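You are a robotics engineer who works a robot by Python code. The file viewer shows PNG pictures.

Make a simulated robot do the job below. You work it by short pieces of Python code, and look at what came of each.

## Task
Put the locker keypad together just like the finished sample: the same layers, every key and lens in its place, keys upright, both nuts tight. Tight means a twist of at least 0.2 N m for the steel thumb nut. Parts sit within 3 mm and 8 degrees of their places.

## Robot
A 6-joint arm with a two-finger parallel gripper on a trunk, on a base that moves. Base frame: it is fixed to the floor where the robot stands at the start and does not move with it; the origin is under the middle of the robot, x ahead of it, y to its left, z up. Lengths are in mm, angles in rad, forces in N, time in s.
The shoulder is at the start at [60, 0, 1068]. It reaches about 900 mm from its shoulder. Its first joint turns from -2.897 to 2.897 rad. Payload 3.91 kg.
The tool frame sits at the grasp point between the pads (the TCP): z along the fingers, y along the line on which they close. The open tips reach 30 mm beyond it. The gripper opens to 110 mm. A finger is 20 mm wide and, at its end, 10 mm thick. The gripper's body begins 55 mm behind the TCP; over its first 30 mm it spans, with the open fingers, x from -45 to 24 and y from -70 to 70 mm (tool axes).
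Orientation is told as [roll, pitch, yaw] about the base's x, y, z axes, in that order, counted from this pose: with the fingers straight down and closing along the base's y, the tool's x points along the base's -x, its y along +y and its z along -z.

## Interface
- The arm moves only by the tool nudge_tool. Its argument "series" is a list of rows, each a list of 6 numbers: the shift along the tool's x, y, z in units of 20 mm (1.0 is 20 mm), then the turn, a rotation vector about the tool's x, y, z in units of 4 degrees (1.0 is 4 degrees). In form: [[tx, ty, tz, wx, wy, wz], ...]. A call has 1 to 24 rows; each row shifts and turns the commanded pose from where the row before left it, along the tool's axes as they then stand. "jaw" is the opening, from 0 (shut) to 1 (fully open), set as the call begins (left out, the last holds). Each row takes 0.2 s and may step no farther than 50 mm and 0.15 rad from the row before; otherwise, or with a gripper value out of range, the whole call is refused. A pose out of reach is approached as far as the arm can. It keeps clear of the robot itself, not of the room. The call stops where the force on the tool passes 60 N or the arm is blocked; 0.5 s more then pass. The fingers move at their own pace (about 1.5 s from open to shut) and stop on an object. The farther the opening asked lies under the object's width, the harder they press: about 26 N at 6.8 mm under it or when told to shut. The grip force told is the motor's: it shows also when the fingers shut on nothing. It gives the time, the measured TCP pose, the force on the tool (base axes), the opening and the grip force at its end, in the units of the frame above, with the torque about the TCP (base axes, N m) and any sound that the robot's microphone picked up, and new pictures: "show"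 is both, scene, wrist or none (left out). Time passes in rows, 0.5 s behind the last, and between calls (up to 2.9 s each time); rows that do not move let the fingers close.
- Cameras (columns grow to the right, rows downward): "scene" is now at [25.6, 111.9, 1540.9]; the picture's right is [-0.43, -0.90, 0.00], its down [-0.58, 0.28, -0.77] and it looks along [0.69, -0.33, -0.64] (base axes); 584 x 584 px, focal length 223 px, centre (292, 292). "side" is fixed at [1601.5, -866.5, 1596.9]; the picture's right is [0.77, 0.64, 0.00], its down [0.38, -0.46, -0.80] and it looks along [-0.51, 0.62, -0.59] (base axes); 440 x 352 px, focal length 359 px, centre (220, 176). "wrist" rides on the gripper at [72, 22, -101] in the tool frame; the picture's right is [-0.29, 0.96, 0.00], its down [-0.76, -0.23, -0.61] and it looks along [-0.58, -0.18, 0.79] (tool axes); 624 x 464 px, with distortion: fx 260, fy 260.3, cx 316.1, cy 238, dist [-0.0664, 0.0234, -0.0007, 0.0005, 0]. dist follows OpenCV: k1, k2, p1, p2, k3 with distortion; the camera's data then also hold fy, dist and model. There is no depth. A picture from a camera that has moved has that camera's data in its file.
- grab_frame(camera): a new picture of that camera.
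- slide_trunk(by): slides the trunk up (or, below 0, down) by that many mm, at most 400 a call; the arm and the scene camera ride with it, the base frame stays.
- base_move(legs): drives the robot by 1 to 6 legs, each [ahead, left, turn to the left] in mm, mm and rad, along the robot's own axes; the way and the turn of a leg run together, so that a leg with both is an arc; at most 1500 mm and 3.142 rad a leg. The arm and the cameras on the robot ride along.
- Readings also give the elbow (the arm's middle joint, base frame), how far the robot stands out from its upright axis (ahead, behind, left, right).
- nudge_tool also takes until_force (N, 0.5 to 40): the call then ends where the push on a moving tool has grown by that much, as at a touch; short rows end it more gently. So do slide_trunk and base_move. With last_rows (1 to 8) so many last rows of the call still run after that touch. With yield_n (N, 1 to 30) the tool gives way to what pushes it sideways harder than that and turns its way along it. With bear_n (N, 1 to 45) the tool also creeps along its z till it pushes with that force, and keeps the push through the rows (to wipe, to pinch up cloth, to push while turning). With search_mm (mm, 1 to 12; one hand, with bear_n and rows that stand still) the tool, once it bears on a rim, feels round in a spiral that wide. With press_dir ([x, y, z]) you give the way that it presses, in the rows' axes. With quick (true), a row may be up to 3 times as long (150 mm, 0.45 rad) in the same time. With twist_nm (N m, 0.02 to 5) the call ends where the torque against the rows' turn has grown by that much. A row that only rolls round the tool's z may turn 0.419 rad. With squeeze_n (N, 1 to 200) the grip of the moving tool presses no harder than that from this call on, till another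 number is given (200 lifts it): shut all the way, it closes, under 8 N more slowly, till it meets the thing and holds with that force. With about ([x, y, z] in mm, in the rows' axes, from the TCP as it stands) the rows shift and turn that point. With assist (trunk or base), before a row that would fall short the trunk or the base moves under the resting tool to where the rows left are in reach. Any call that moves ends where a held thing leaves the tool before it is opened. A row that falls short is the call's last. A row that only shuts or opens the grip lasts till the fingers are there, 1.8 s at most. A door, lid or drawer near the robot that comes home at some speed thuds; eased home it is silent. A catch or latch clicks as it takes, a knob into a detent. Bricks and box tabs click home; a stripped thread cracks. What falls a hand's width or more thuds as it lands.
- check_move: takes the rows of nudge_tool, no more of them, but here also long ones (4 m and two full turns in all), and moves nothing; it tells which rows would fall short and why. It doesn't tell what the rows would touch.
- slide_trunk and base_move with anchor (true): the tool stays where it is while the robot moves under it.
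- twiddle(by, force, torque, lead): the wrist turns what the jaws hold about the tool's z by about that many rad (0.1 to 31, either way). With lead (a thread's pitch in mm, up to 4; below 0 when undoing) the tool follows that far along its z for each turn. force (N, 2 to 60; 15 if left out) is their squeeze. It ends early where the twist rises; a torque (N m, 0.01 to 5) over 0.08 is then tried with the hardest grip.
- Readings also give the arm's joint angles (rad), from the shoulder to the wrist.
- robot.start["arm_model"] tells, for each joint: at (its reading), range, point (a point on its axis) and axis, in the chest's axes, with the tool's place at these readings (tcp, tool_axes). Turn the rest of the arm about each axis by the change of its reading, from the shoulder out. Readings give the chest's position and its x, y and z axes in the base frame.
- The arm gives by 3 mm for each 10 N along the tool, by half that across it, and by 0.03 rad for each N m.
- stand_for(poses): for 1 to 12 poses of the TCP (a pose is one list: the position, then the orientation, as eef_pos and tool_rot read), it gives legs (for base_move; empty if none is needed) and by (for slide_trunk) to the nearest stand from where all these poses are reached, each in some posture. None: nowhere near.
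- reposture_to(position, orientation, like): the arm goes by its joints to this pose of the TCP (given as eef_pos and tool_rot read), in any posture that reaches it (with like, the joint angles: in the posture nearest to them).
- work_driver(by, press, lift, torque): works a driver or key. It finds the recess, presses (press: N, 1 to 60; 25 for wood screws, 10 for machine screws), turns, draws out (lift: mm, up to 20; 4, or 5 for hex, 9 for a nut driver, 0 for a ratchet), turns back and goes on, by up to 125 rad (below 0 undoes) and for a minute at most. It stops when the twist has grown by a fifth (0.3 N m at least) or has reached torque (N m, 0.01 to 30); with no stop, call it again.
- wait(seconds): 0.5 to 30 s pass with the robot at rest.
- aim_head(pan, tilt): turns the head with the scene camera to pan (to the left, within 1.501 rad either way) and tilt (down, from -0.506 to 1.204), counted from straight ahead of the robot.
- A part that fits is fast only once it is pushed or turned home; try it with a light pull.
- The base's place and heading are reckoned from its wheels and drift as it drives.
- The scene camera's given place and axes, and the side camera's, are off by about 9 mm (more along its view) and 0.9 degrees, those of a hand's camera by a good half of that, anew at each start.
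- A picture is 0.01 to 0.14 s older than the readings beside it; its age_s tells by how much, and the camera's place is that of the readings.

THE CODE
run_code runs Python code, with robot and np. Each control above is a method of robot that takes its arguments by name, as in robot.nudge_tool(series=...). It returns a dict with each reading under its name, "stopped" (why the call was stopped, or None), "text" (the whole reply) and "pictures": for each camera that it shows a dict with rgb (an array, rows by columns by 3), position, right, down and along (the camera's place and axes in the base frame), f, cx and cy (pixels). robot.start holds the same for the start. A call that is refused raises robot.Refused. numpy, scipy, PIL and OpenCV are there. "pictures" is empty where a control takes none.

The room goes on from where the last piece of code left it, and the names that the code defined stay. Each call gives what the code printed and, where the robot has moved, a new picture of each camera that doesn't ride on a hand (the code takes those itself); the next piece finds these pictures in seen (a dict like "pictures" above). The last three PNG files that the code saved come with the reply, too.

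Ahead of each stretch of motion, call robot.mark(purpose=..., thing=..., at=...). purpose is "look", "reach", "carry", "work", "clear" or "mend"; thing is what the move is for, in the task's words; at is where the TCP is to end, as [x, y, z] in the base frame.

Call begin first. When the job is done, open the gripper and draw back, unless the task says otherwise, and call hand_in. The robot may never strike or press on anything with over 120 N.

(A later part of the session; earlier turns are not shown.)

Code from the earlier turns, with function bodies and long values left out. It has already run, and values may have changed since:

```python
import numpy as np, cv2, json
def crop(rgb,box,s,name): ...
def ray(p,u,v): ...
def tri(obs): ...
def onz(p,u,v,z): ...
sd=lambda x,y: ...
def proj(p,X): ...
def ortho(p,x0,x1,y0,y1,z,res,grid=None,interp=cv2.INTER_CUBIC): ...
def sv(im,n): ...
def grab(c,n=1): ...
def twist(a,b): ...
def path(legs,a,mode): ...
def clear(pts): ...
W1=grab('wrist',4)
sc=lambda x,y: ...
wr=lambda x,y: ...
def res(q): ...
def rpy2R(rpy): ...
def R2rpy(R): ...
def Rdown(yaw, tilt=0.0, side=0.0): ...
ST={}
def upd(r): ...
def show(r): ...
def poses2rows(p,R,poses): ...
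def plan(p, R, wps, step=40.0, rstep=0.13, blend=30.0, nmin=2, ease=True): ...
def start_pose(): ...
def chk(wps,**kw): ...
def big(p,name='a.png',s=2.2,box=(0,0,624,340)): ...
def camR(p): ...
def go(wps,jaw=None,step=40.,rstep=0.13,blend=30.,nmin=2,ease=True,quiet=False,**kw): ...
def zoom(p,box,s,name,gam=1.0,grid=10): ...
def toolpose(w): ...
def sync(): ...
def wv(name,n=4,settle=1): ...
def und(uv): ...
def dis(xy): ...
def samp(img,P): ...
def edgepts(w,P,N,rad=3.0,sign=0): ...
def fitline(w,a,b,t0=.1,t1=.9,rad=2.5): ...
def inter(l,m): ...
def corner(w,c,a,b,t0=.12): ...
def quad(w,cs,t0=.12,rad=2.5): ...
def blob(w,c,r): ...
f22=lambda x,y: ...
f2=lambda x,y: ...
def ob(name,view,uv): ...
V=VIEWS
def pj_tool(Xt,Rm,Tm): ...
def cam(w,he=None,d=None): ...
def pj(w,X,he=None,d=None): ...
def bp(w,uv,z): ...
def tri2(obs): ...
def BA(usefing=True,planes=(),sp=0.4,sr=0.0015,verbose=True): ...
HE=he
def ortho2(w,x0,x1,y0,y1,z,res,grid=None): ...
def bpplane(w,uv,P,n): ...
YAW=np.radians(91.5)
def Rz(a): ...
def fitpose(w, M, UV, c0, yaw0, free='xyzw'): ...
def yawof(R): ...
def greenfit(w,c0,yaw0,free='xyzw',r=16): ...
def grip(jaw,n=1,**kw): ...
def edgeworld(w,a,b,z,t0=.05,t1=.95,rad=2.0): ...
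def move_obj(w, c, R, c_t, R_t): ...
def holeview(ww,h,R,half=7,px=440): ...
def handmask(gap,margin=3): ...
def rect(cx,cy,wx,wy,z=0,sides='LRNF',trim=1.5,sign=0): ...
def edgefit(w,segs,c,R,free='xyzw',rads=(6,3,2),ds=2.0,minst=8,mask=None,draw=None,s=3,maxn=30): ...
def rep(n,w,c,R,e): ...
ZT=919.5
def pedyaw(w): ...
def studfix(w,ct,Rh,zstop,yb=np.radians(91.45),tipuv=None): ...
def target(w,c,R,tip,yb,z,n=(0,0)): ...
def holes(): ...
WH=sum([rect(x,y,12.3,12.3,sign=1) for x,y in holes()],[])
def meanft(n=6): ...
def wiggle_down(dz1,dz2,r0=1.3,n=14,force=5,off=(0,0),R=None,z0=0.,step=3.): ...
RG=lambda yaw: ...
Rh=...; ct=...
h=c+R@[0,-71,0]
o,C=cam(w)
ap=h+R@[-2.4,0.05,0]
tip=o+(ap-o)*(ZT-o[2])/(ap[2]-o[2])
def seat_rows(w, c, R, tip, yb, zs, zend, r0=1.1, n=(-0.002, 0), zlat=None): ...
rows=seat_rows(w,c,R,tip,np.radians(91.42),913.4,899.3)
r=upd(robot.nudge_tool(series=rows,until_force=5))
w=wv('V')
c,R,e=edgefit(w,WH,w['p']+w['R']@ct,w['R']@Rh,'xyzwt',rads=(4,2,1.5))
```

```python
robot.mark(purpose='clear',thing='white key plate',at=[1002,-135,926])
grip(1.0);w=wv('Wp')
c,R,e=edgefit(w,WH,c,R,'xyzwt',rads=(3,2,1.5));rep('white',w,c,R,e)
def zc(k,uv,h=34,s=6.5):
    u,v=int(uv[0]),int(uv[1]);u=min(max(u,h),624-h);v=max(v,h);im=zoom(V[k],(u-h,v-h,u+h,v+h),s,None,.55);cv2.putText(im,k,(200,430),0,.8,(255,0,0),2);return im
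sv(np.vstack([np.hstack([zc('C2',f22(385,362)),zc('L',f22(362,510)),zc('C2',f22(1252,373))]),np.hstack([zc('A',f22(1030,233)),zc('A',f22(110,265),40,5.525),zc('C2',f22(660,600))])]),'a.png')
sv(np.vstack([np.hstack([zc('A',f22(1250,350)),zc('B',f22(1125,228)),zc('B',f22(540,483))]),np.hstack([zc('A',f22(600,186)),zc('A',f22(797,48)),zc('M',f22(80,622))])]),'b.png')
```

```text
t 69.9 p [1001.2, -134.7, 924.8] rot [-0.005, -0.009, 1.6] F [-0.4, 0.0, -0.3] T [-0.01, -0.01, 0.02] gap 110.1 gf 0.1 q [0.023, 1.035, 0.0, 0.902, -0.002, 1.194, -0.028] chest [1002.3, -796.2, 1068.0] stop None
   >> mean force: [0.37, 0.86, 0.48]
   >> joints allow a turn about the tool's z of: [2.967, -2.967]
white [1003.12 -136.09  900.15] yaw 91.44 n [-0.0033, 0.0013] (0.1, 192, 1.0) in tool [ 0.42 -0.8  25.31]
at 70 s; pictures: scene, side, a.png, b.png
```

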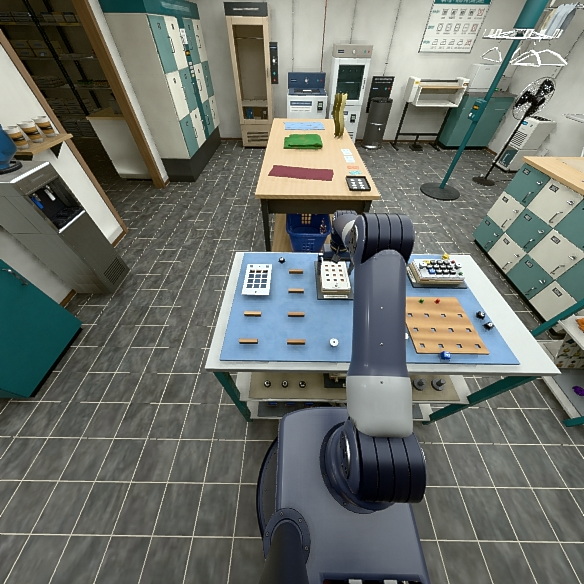

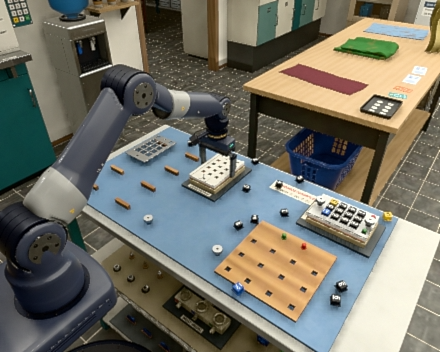

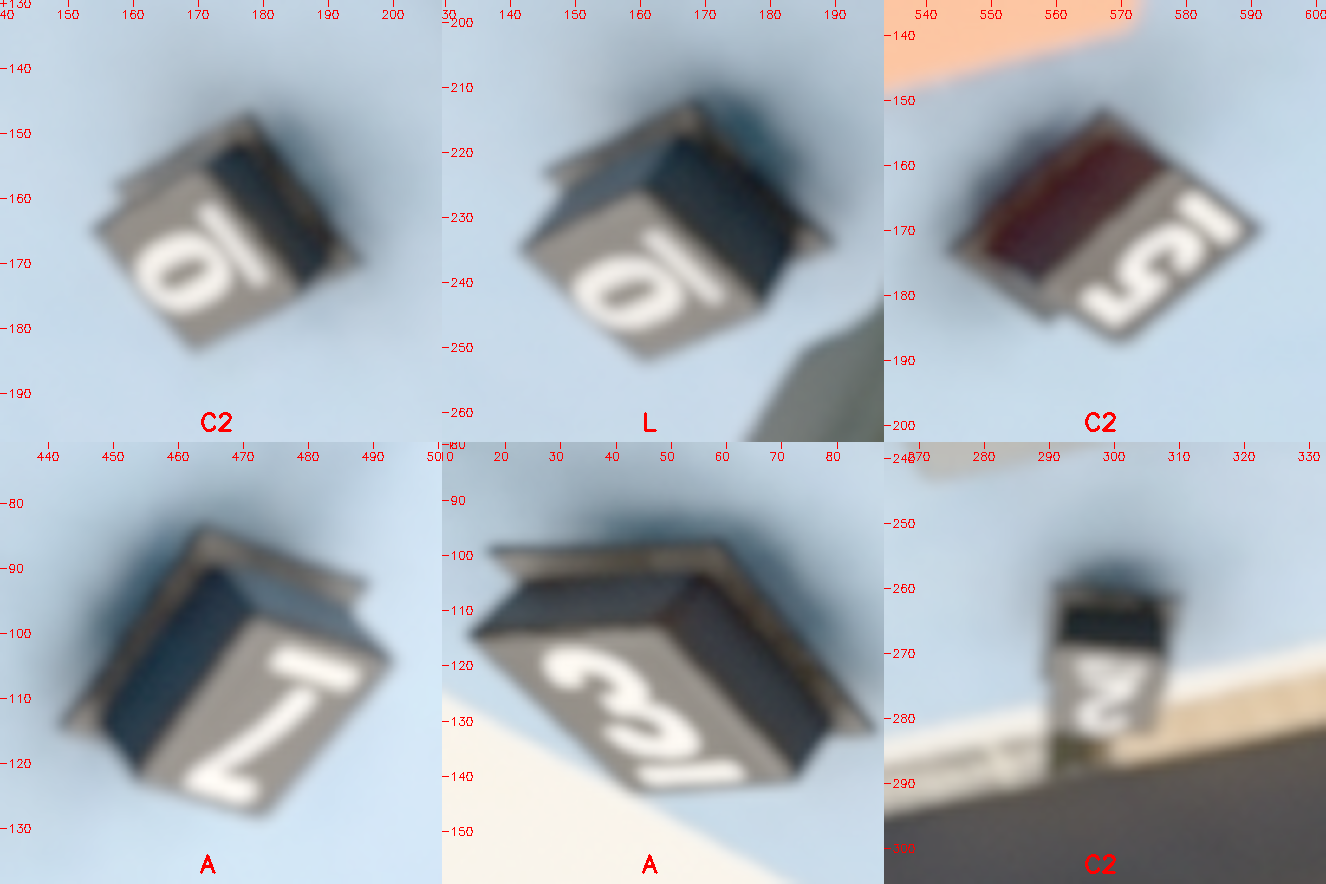

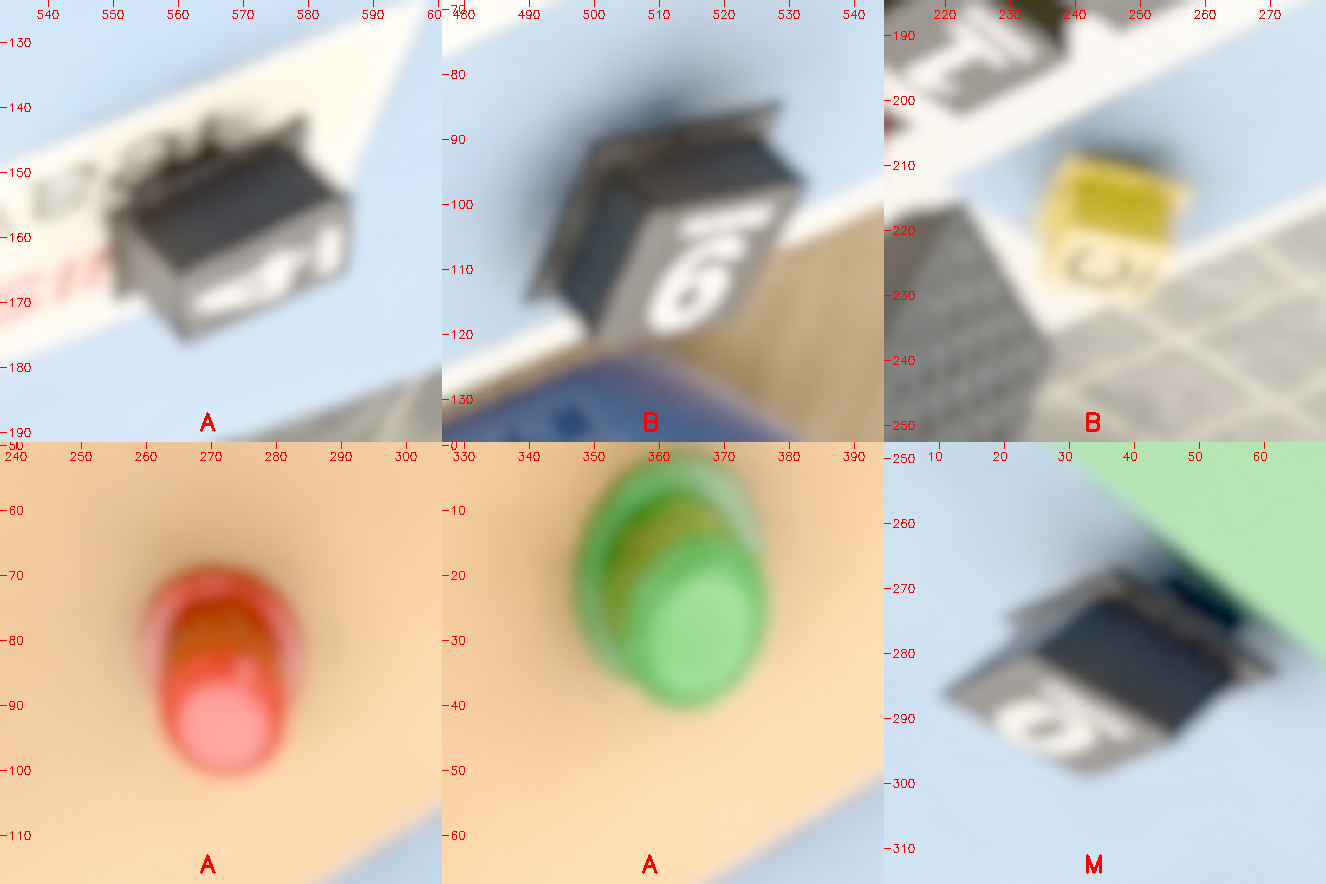

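```python
kp={'t1':[(153.3,164.5),(141,235),(10,286.3)],'t2':[(170.5,155.3),(160.3,225.3),(25.5,279.8)],'t3':[(185.8,174.3),(179,244.3),(46.5,293.8)],'t4':[(170,184),(161,252.5),(33,299)],
'f1':[(156.3,158),(144.5,223),(19.5,274.5)],'f2':[(178.3,146.3),(168,211.5),(38,266.5)],'f3':[(196.3,170),(191,233.8),(63,282.8)],'b2':[(177,151),(167.3,217.3),(37.5,272)]}
KX={}
for n,u in kp.items():
    KX[n],e=tri2(list(zip([V['C2'],V['L'],V['M']],u)));print(n,KX[n],e)
print([np.linalg.norm(KX[a]-KX[b]).round(2) for a,b in(('t1','t2'),('t2','t3'),('t3','t4'),('t4','t1'),('f1','f2'),('f2','f3'))])
for zz in (878,880,882):
    X=bp(V['L'],np.array([kp[k][1] for k in('t1','t2','t3','t4')]),zz);print(zz,np.linalg.norm(X-np.roll(X,1,0),axis=1))
print('lens red',tri2([(V['A'],(272,93)),(V['W2'],f2(586,545))]),'green',tri2([(V['A'],(366.3,28)),(V['W2'],f2(636,534))]))
for zz in (880,882,884):
    print(zz,bp(V['A'],(272,93),zz),bp(V['A'],(366.3,28),zz),np.linalg.norm(bp(V['A'],(262.3,91),zz)-bp(V['A'],(281.5,91),zz)))
for zz in (868,870):
    print(zz,bp(V['A'],(271.5,82),zz),np.linalg.norm(bp(V['A'],(258.5,82),zz)-bp(V['A'],(284.8,82),zz)))
# steel plate
SW=lambda s:sum([rect(x,y,s,s,sign=1) for x,y in holes()],[])
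for s_ in (21.5,22,22.5):
    rep('steel',V['M'],*edgefit(V['M'],SW(s_),[697.5,-156.5,876],Rz(np.radians(1.5)),'xyzw',rads=(6,3,1.5),draw='a.png'))
```

```text
t1 [1128.71 -138.93  878.64] [0.16, 0.76, 0.83]
t2 [1111.36 -141.16  876.85] [0.28, 1.02, 1.16]
t3 [1107.26 -123.43  878.5 ] [0.38, 0.82, 1.19]
t4 [1125.62 -120.16  878.58] [0.31, 0.81, 0.56]
f1 [1132.07 -140.68  865.62] [0.23, 0.85, 0.82]
f2 [1108.91 -143.77  864.3 ] [0.11, 0.95, 1.04]
f3 [1104.72 -120.94  864.42] [0.16, 0.79, 0.71]
b2 [1110.19 -140.78  867.32] [0.45, 1.11, 1.54]
[np.float64(17.58), np.float64(18.27), np.float64(18.64), np.float64(19.03), np.float64(23.4), np.float64(23.22)]
878 [18.96 19.48 18.98 18.61]
880 [18.69 19.21 18.71 18.35]
882 [18.43 18.93 18.44 18.09]
lens red (array([1387.64, -233.71,  868.08]), [0.81, 0.81]) green (array([1324.52, -237.39,  870.65]), [0.84, 0.84])
880 [1384.89 -238.62  880.  ] [1324.6  -240.57  880.  ] 11.197340816196382
882 [1384.28 -239.43  882.  ] [1324.77 -241.36  882.  ] 11.054088347624258
884 [1383.68 -240.25  884.  ] [1324.94 -242.15  884.  ] 10.910835879051763
868 [1384.71 -239.39  868.  ] 16.082661137075505
870 [1384.15 -240.14  870.  ] 15.891576414802033
steel [ 697.9  -156.75  875.83] yaw 91.65 n [0.0, 0.0] (0.26, 260, 0.81) in tool [  1.04 157.12  40.07]
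steel [ 697.24 -156.31  875.16] yaw 91.61 n [0.0, 0.0] (0.12, 261, 0.99) in tool [  0.58 157.77  40.74]
steel [ 696.64 -156.15  874.69] yaw 91.66 n [0.0, 0.0] (0.28, 259, 0.73) in tool [  0.41 158.37  41.21]
at 70 s; pictures: a.png
```

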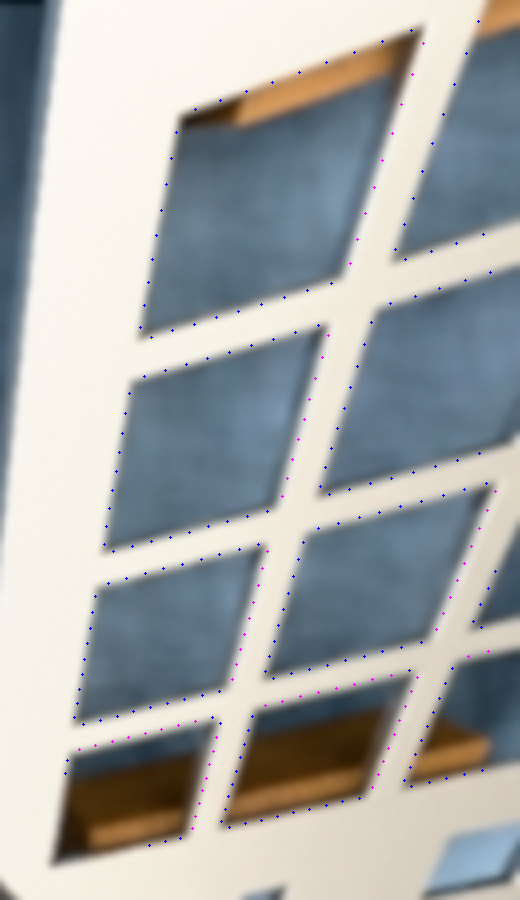

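```python
ZK=878.5
def keyfrom(k,cs,z=ZK):
    X=bp(V[k],np.array(cs,float),z);return X.mean(0),X
ims=[]
for k,uv in [('C2',(170,170)),('C2',(575,175)),('A',(472,112)),('A',(45,128)),('C2',(299,277)),('A',(575,164)),('B',(514,110)),('B',(244,226)),('W2',(285.5,182)),('W2',(370,241)),('W2',(364,262)),('W1',(237,276))]:
    if k=='W1':
        V['W1']=dict(W1);V['W1']['p'],V['W1']['R']=toolpose(W1);V['W1']['gap']=110
    c=bp(V[k],uv,ZK);im=ortho2(V[k],c[0]-22,c[0]+22,c[1]-22,c[1]+22,ZK,.135)[:325,:325].copy()
    cv2.putText(im,'%s %.0f %.0f'%(k,c[0],c[1]),(5,20),0,.6,(255,0,0),2);ims.append(im);print(k,c,np.hypot(c[0]-1001,c[1]+737))
sv(np.vstack([np.hstack(ims[i:i+4]) for i in(0,4,8)]),'a.png')
s=grab('side',6);C3=grab('scene',5)
sv(ortho(s,1130,1560,-510,60,897,.5,50),'b.png');sv(ortho(C3,1130,1560,-510,60,873,.5,50),'c.png')
```

```text
C2 [1118.16 -130.9   878.5 ] 617.3222002472511
C2 [788.19 -37.34 878.5 ] 731.3126235927284
A [1275.66 -156.57  878.5 ] 642.1359140880814
A [1516.31 -296.67  878.5 ] 677.813877779715
C2 [1052.29   16.76  878.5 ] 755.5033841523908
A [1188.24  -45.5   878.5 ] 716.398202547586
B [1233.96   18.86  878.5 ] 790.9453482833541
B [1521.57   20.81  878.5 ] 919.3890155820363
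W2 [1324.91 -458.26  878.5 ] 427.3391205537288
W2 [1199.95 -287.63  878.5 ] 491.44689848766933
W2 [1221.02 -232.38  878.5 ] 550.4997273674409
W1 [1517.19 -345.04  878.5 ] 648.1368963735055
at 70 s; pictures: a.png, b.png, c.png
```

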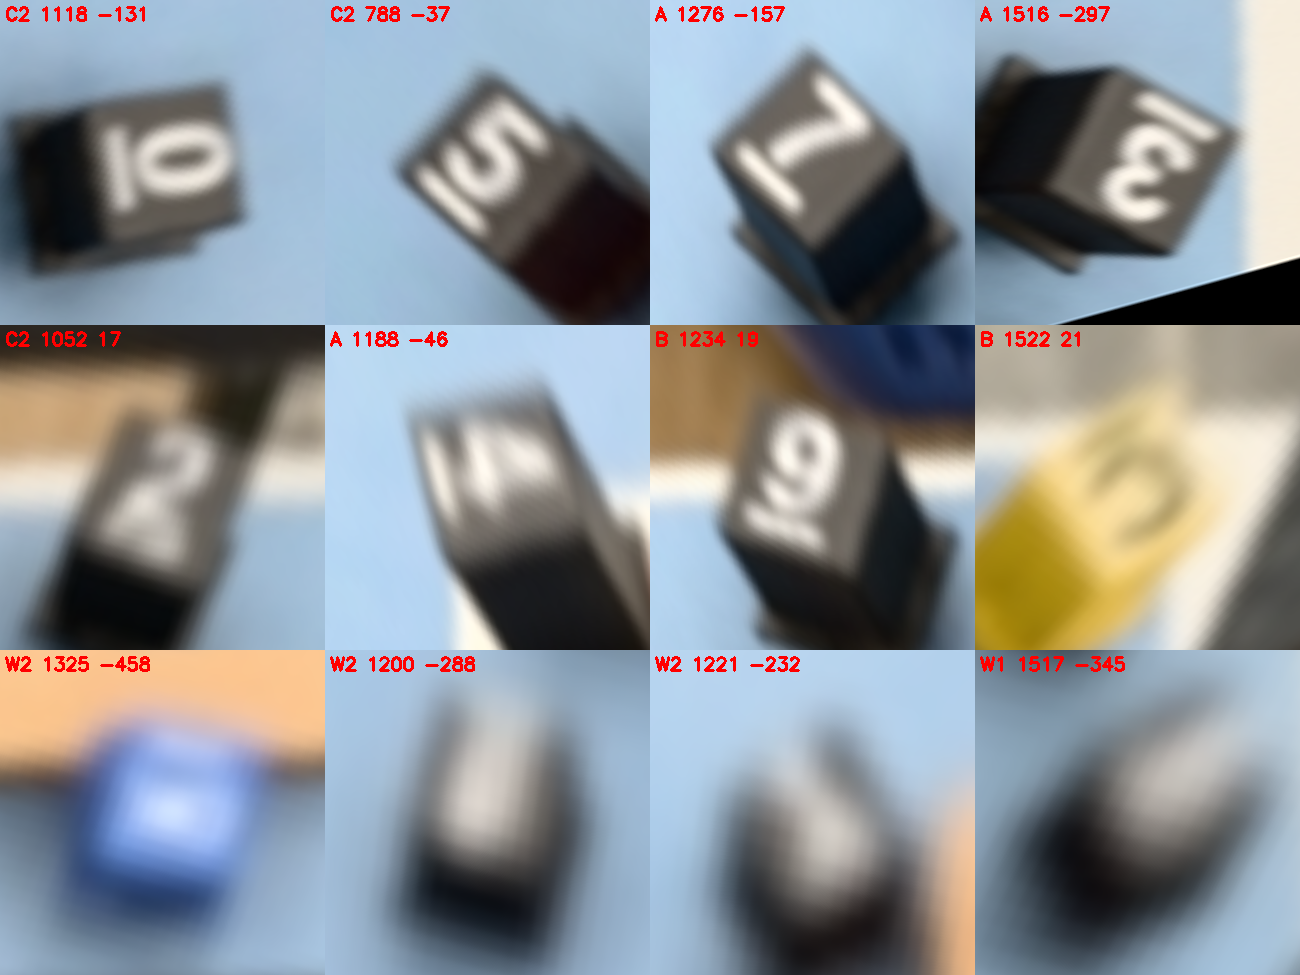

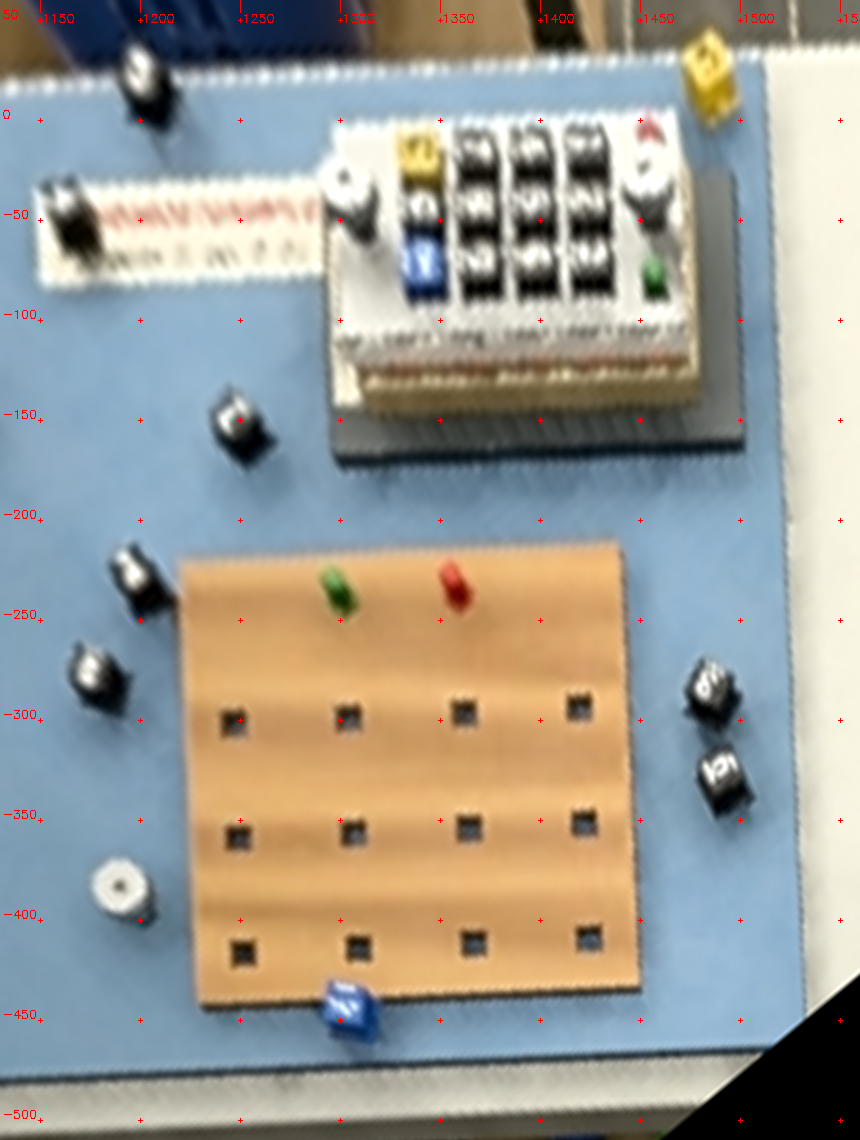

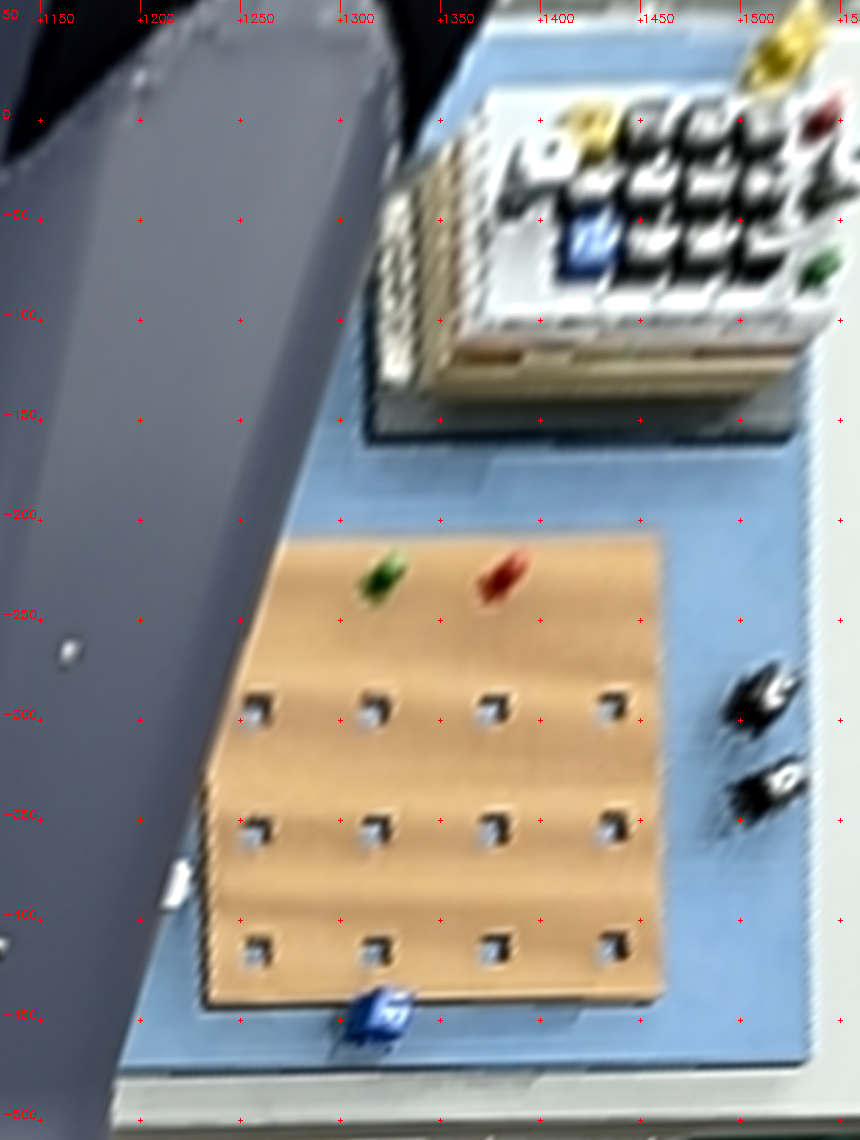

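```python
KEY=dict(a=9.5,f=11.5,h=12.6,t=1.4,s=8.0)
def boxhit(o,P,lo,hi,eps=.05):
    d=P-o;d=np.where(np.abs(d)<1e-9,1e-9,d);t0=(lo+eps-o)/d;t1=(hi-eps-o)/d
    a=np.minimum(t0,t1).max(-1);b=np.maximum(t0,t1).min(-1);return (a<b)&(a<1-1e-4)&(b>0)
def keyboxes(K=None):
    K=K or KEY;return [(np.array([-K['a'],-K['a'],-K['h']]),np.array([K['a'],K['a'],0.])),(np.array([-K['f'],-K['f'],-K['h']-K['t']]),np.array([K['f'],K['f'],-K['h']]))]
def keysegs(w,c,R,dark=True,K=None):
    K=K or KEY;o=(cam(w)[0]-c)@R;out=[];B=keyboxes(K)
    cs=[(-1,-1),(1,-1),(1,1),(-1,1)];ns=[(0,-1),(1,0),(0,1),(-1,0)]
    for i in range(4):
        a=np.array(cs[i],float);b=np.array(cs[(i+1)%4],float);n=np.array(ns[i]);d=(b-a)/2
        front=o[:2]@n>K['a']
        out.append((np.r_[a*K['a']+d*1.5,0],np.r_[b*K['a']-d*1.5,0],(-1 if front else 1) if dark else 0))
        z=-K['h']-(K['t'] if o[:2]@n>K['f'] else 0)
        A=np.r_[a*K['f']+d*1.2,z];Bb=np.r_[b*K['f']-d*1.2,z];t=np.linspace(0,1,21)[:,None];P=A+(Bb-A)*t
        vis=~boxhit(o,P,B[0][0]-[.9,.9,0],B[0][1]+[.9,.9,.5]);i0=None
        for j in range(22):
            if j<21 and vis[j]: i0=j if i0 is None else i0
            elif i0 is not None:
                if j-i0>=3: out.append((P[i0],P[j-1],1 if dark else 0))
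                i0=None
    return out
def keyfit(w,c,yaw=None,R=None,dark=True,free='xyw',rads=(4,2.5,1.5,1.2),draw=None,K=None,mask=None):
    R=Rz(yaw-np.pi/2) if R is None else R;c=np.array(c,float)
    for i,r in enumerate(rads): c,R,e=edgefit(w,keysegs(w,c,R,dark,K),c,R,free if i else free.replace('z',''),rads=(r,),ds=1.2,minst=6,draw=draw if i==len(rads)-1 else None,mask=mask)
    return c,R,e
KP={}
for n,k,c,a in [('0','L',(1118.2,-130.9),8.5),('5','C2',(788.2,-37.3),49),('7','A',(1275.7,-156.6),45),('3','A',(1516.3,-296.7),240),('2','C2',(1050.5,14.5),68),('4','A',(1187,-43),15),('9','B',(1233,19.5),70),('C','B',(1521.5,20.8),-48)]:
    c,R,e=keyfit(V[k],[*c,ZK],np.radians(a),dark=n!='C',rads=(3,2,1.5),draw='a.png' if n=='7' else None,mask=handmask(110,1));KP[n]=(c,yawof(R));print(n,c,'%.1f'%np.degrees(yawof(R)),e)
for a,f,h in [(9.5,11.5,12.6),(9.3,11.5,12.6),(9.5,11.75,12.6),(9.5,11.5,12),(9.5,11.5,13.2)]:
    K=dict(KEY,a=a,f=f,h=h);print(a,f,h,[ (lambda q:(round(q[0][2],1),q[2]))(keyfit(V[k],KP[n][0],KP[n][1],free='xyzw',rads=(1.5,1.5),K=K)) for n,k in(('0','L'),('7','A'),('3','A'))])
K=np.array([[260.0,0,316.1],[0,260.3,238.0],[0,0,1]])
```

```text
0 [1118.02 -131.74  878.5 ] 9.0 (0.28, 87, 0.77)
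5 [788.89 -38.26 878.5 ] 47.4 (0.3, 89, 0.82)
7 [1275.6  -154.47  878.5 ] 45.1 (0.41, 86, 0.71)
3 [1516.88 -296.1   878.5 ] -117.9 (0.59, 86, 0.51)
2 [1051.79   15.06  878.5 ] 64.4 (0.34, 69, 0.71)
4 [1188.87  -43.92  878.5 ] 15.2 (0.39, 88, 0.65)
9 [1232.79   19.23  878.5 ] 72.6 (0.16, 75, 0.8)
C [1519.72   20.27  878.5 ] -57.9 (0.17, 88, 0.7)
9.5 11.5 12.6 [(np.float64(879.4), (0.29, 79, 0.76)), (np.float64(883.1), (0.21, 88, 0.83)), (np.float64(883.5), (0.21, 86, 0.93))]
9.3 11.5 12.6 [(np.float64(880.6), (0.25, 79, 0.73)), (np.float64(884.5), (0.2, 88, 0.86)), (np.float64(884.7), (0.24, 86, 0.92))]
9.5 11.75 12.6 [(np.float64(878.2), (0.27, 79, 0.75)), (np.float64(882.0), (0.21, 88, 0.84)), (np.float64(882.3), (0.22, 88, 0.94))]
9.5 11.5 12 [(np.float64(881.0), (0.3, 79, 0.71)), (np.float64(884.0), (0.19, 88, 0.84)), (np.float64(884.4), (0.16, 86, 0.91))]
9.5 11.5 13.2 [(np.float64(878.1), (0.29, 79, 0.71)), (np.float64(881.9), (0.23, 88, 0.78)), (np.float64(882.0), (0.25, 86, 0.88))]
at 70 s; pictures: a.png
```

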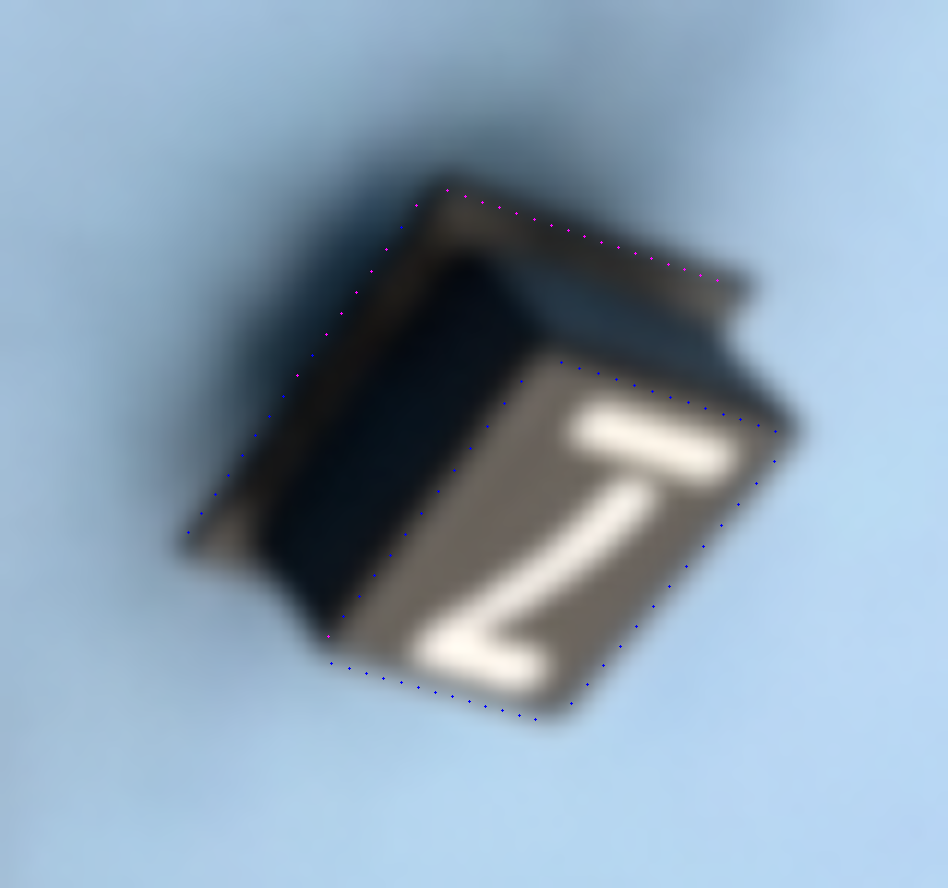

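```python
def shoulder():
    r=ST['r'];return np.array(r['chest position'])+60*np.array([np.cos(r['robot x, y, heading'][2]),np.sin(r['robot x, y, heading'][2]),0])
def gpose(c,yaw,tilt,d):
    R=Rdown(yaw,tilt);return np.array(c)-[0,0,d]-30*R[:,2],R
def reach(pose,sh=None): return np.linalg.norm(pose[0]-205*pose[1][:,2]-(shoulder() if sh is None else sh))
def tiltfor(c,yaw,lim=688,sh=None):
    for t in np.arange(0,45,.5):
        p,R=gpose(c,yaw,np.radians(t),6)
        if max(reach((p,R),sh),reach((p+[0,0,25],R),sh))<lim: return t
print('B reach',reach((V['B']['p'],V['B']['R'])))
for n,off in(('5',90),('2',0),('4',90),('4',0),('9',0),('3',180),('3',90),('7',0)):
    print(n,off,'tool yaw %.0f'%((np.degrees(KP[n][1])+off)%360),tiltfor(KP[n][0],KP[n][1]+np.radians(off)))
for x in(1250,1300,1350,1400,1450):
    print('C',x,[tiltfor(KP['C'][0],KP['C'][1]+np.radians(o),sh=np.array([x,-737+(x-1001)*.025,1068])) for o in(90,180)])
WC,WR=np.array([1002.7,-135.8,900.3]),Rz(np.radians(1.45))
SLOT=dict(zip(['1','2','3','4','5','6','7','8','9','C','0','OK'],holes()))
y5=KP['5'][1]+np.pi/2;t5=np.radians(tiltfor(KP['5'][0],y5));G=gpose(KP['5'][0],y5,t5,6)
pre=(G[0]+[0,0,28],G[1])
wps=[(ST['p']+[0,0,42],ST['R']),(G[0]+[30,-15,62],G[1]),pre]
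chk(wps);print(reach(wps[1]),reach(pre),reach(G))
```

```text
B reach 698.4420500070775
5 90 tool yaw 137 13.0
2 0 tool yaw 64 18.5
4 90 tool yaw 105 9.5
4 0 tool yaw 15 17.0
9 0 tool yaw 73 26.5
3 180 tool yaw 62 0.0
3 90 tool yaw 332 0.0
7 0 tool yaw 45 0.0
C 1250 [np.float64(39.0), None]
C 1300 [np.float64(34.5), np.float64(42.0)]
C 1350 [np.float64(31.5), np.float64(31.0)]
C 1400 [np.float64(29.5), np.float64(24.5)]
C 1450 [np.float64(28.5), np.float64(20.5)]
10 every row is in reach
669.6707857823898 687.2086917794765 685.2715345063486
at 70 s; pictures: scene, side
```

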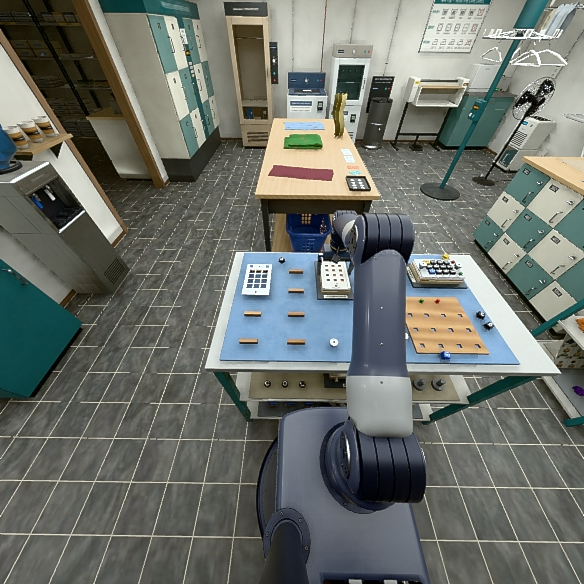

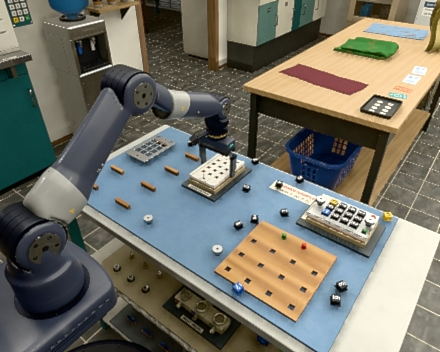

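```python
sync()
robot.mark(purpose='reach',thing='key 5',at=G[0].tolist())
go([(ST['p']+[0,0,32],ST['R'])],quiet=True,step=25)
JO=36/110
go([(ST['p']+[-25,10,12],ST['R']),(G[0]+[30,-15,62],G[1]),pre],jaw=JO,blend=25)
w=wv('k5a');big(w)
c,R,e=keyfit(w,KP['5'][0],KP['5'][1],rads=(6,3,2,1.5),draw='b.png');rep('5',w,c,R,e)
for a,f,h in [(9.5,11.5,12.6),(9.5,12,12.6),(9.75,12,12.6),(9.5,12,13.5),(9.5,12,12)]:
    print(a,f,h,(lambda q:(q[0],q[2]))(keyfit(w,c,R=R,free='xyzw',rads=(1.5,1.5,1.5),K=dict(KEY,a=a,f=f,h=h))))
```

```text
t 74.1 p [794.8, -42.0, 930.1] rot [-0.002, -0.23, 2.401] F [-0.5, -1.4, -0.9] T [-0.05, 0.03, -0.01] gap 35.8 gf 0.0 q [-0.23, 1.363, 0.0, 0.241, 0.126, 1.342, -0.592] chest [1001.9, -796.1, 1068.1] stop None
   >> joints allow a turn about the tool's z of: [3.491, -2.269]
   err [0.94 0.83 0.37] [0.2  0.06 0.13]
5 [786.69 -37.59 878.5 ] yaw 47.34 n [0.0, 0.0] (0.22, 87, 0.83) in tool [ 2.45  1.41 52.04]
9.5 11.5 12.6 (array([786.84, -37.79, 878.84]), (0.21, 87, 0.86))
9.5 12 12.6 (array([785.73, -35.88, 876.28]), (0.21, 90, 0.76))
9.75 12 12.6 (array([785.17, -35.26, 875.01]), (0.16, 89, 0.85))
9.5 12 13.5 (array([784.67, -34.49, 874.36]), (0.3, 90, 0.68))
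9.5 12 12 (array([786.43, -36.77, 877.55]), (0.18, 90, 0.83))
at 74 s; pictures: scene, side, a.png, b.png
```

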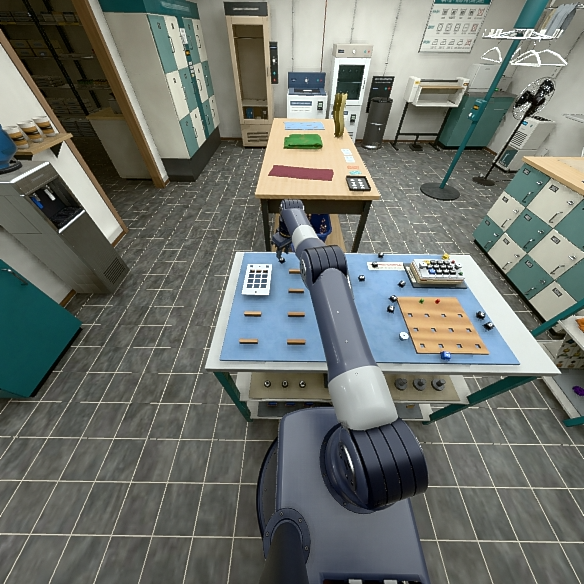

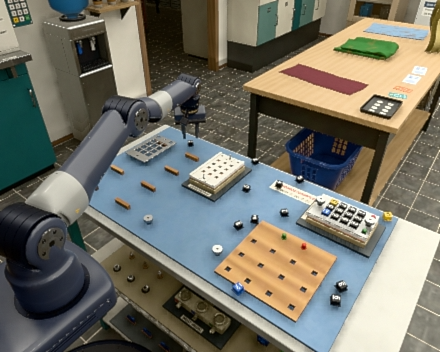

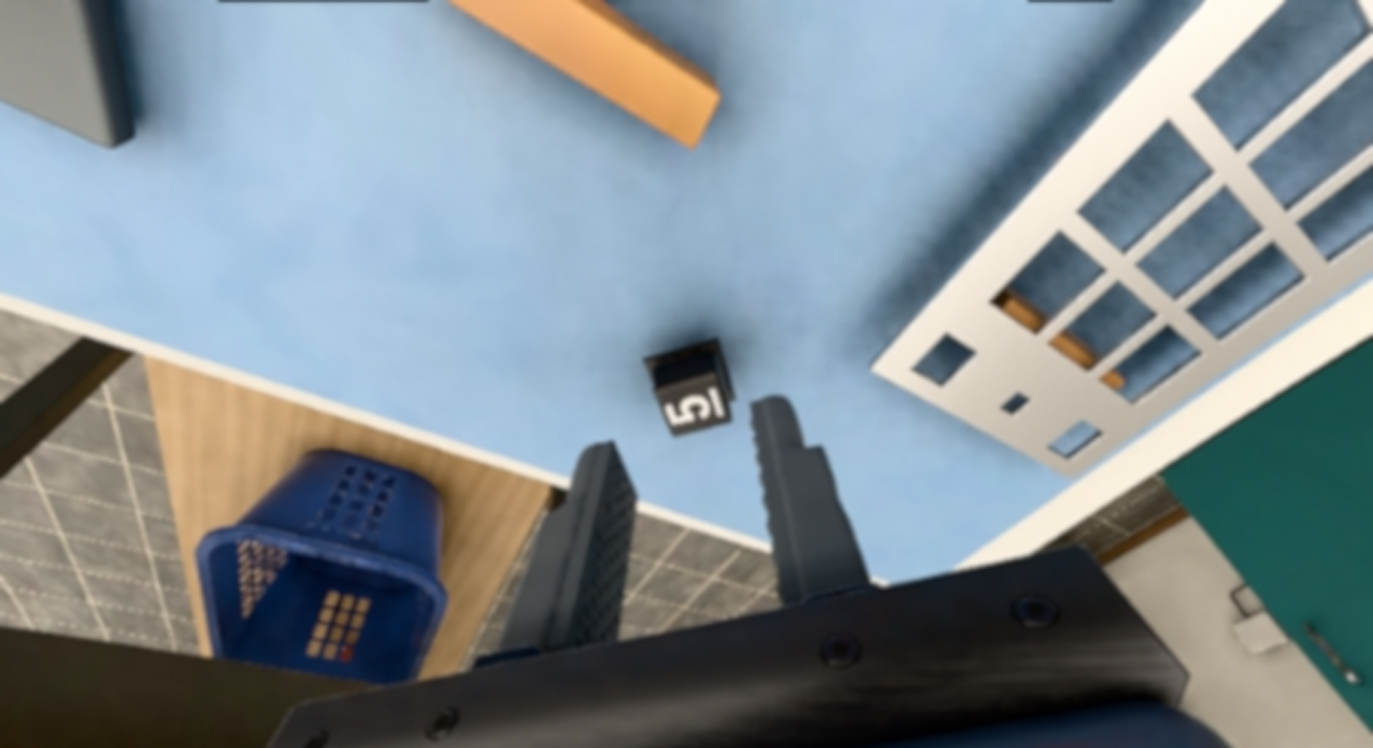

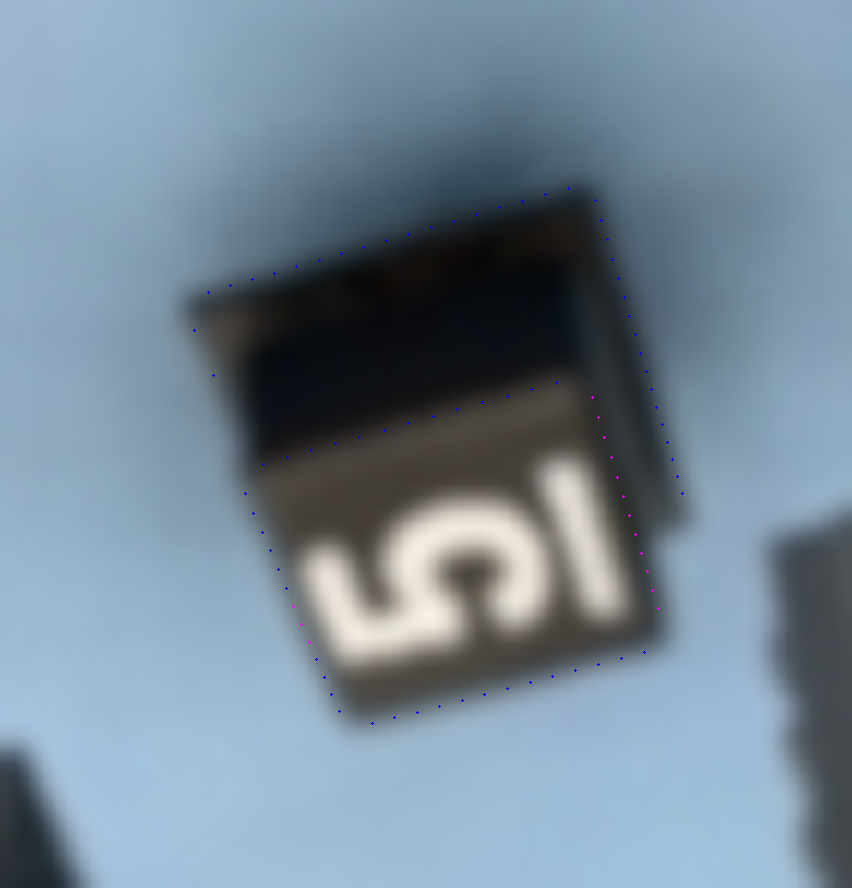

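```python
print([ (pj_tool((10,s*17.9,30),HE['R'],HE['T'])*2.2+.6).round(0) for s in(-1,1)])
def rel(w,c,R): return w['R'].T@(c-w['p']),w['R'].T@R
def pick(n,w,c,R,off,tilt,d,dark=True):
    yaw=yawof(R)+np.radians(off);G=gpose(c,yaw,tilt,d)
    r=go([(G[0]+[0,0,d+4],G[1]),G],step=12,blend=4,until_force=5)
    if r['stopped']: return None
    r=grip(12/110);w=wv('k'+n+'b')
    c0=w['p']+w['R']@(G[1].T@(c-G[0]));c0[2]=c[2]
    c1,R1,e=keyfit(w,c0,R=Rz(yawof(w['R']@np.array([[0,-1,0],[-1,0,0],[0,0,-1.]]))-np.radians(off)-np.pi/2),dark=dark,free='xy',rads=(3,2,1.5,1.2),draw='b.png',mask=handmask(w['gap'],1));rep('held',w,c1,R1,e)
    return w,c1,R1
out=pick('5',w,c,R,90,t5,6)
w,c,R=out;big(w)
print(keyfit(w,c,R=R,free='xyzw',rads=(1.5,1.5),mask=handmask(w['gap'],1)))
```

```text
[array([614., 437.]), array([746., 401.])]
t 75.7 p [790.2, -41.8, 901.6] rot [-0.002, -0.23, 2.401] F [0.2, 0.1, -0.5] T [0.0, -0.02, -0.01] gap 35.8 gf 0.1 q [-0.236, 1.403, 0.0, 0.243, 0.127, 1.3, -0.593] chest [1001.8, -796.0, 1068.1] stop None
   >> joints allow a turn about the tool's z of: [3.491, -2.269]
   err [-1.45  0.36 -0.13] [0.2  0.06 0.2 ]
t 76.8 p [790.5, -41.6, 901.4] rot [-0.002, -0.227, 2.401] F [0.0, 0.1, 0.3] T [0.01, -0.04, -0.02] gap 18.6 gf 26.4 q [-0.236, 1.408, 0.0, 0.236, 0.126, 1.306, -0.593] chest [1001.8, -796.1, 1068.1] stop None
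   >> mean force: [-0.11, 0.34, -0.12]
   >> joints allow a turn about the tool's z of: [3.491, -2.269]
held [785.74 -36.13 878.5 ] yaw 47.54 n [0.0, 0.0] (0.16, 40, 0.95) in tool [-2.   -0.27 23.95]
(array([785.44, -35.92, 878.07]), array([[ 0.75,  0.66,  0.  ],
       [-0.66,  0.75,  0.  ],
       [ 0.  ,  0.  ,  1.  ]]), (0.14, 41, 0.98))
at 77 s; pictures: scene, side, b.png, a.png
```

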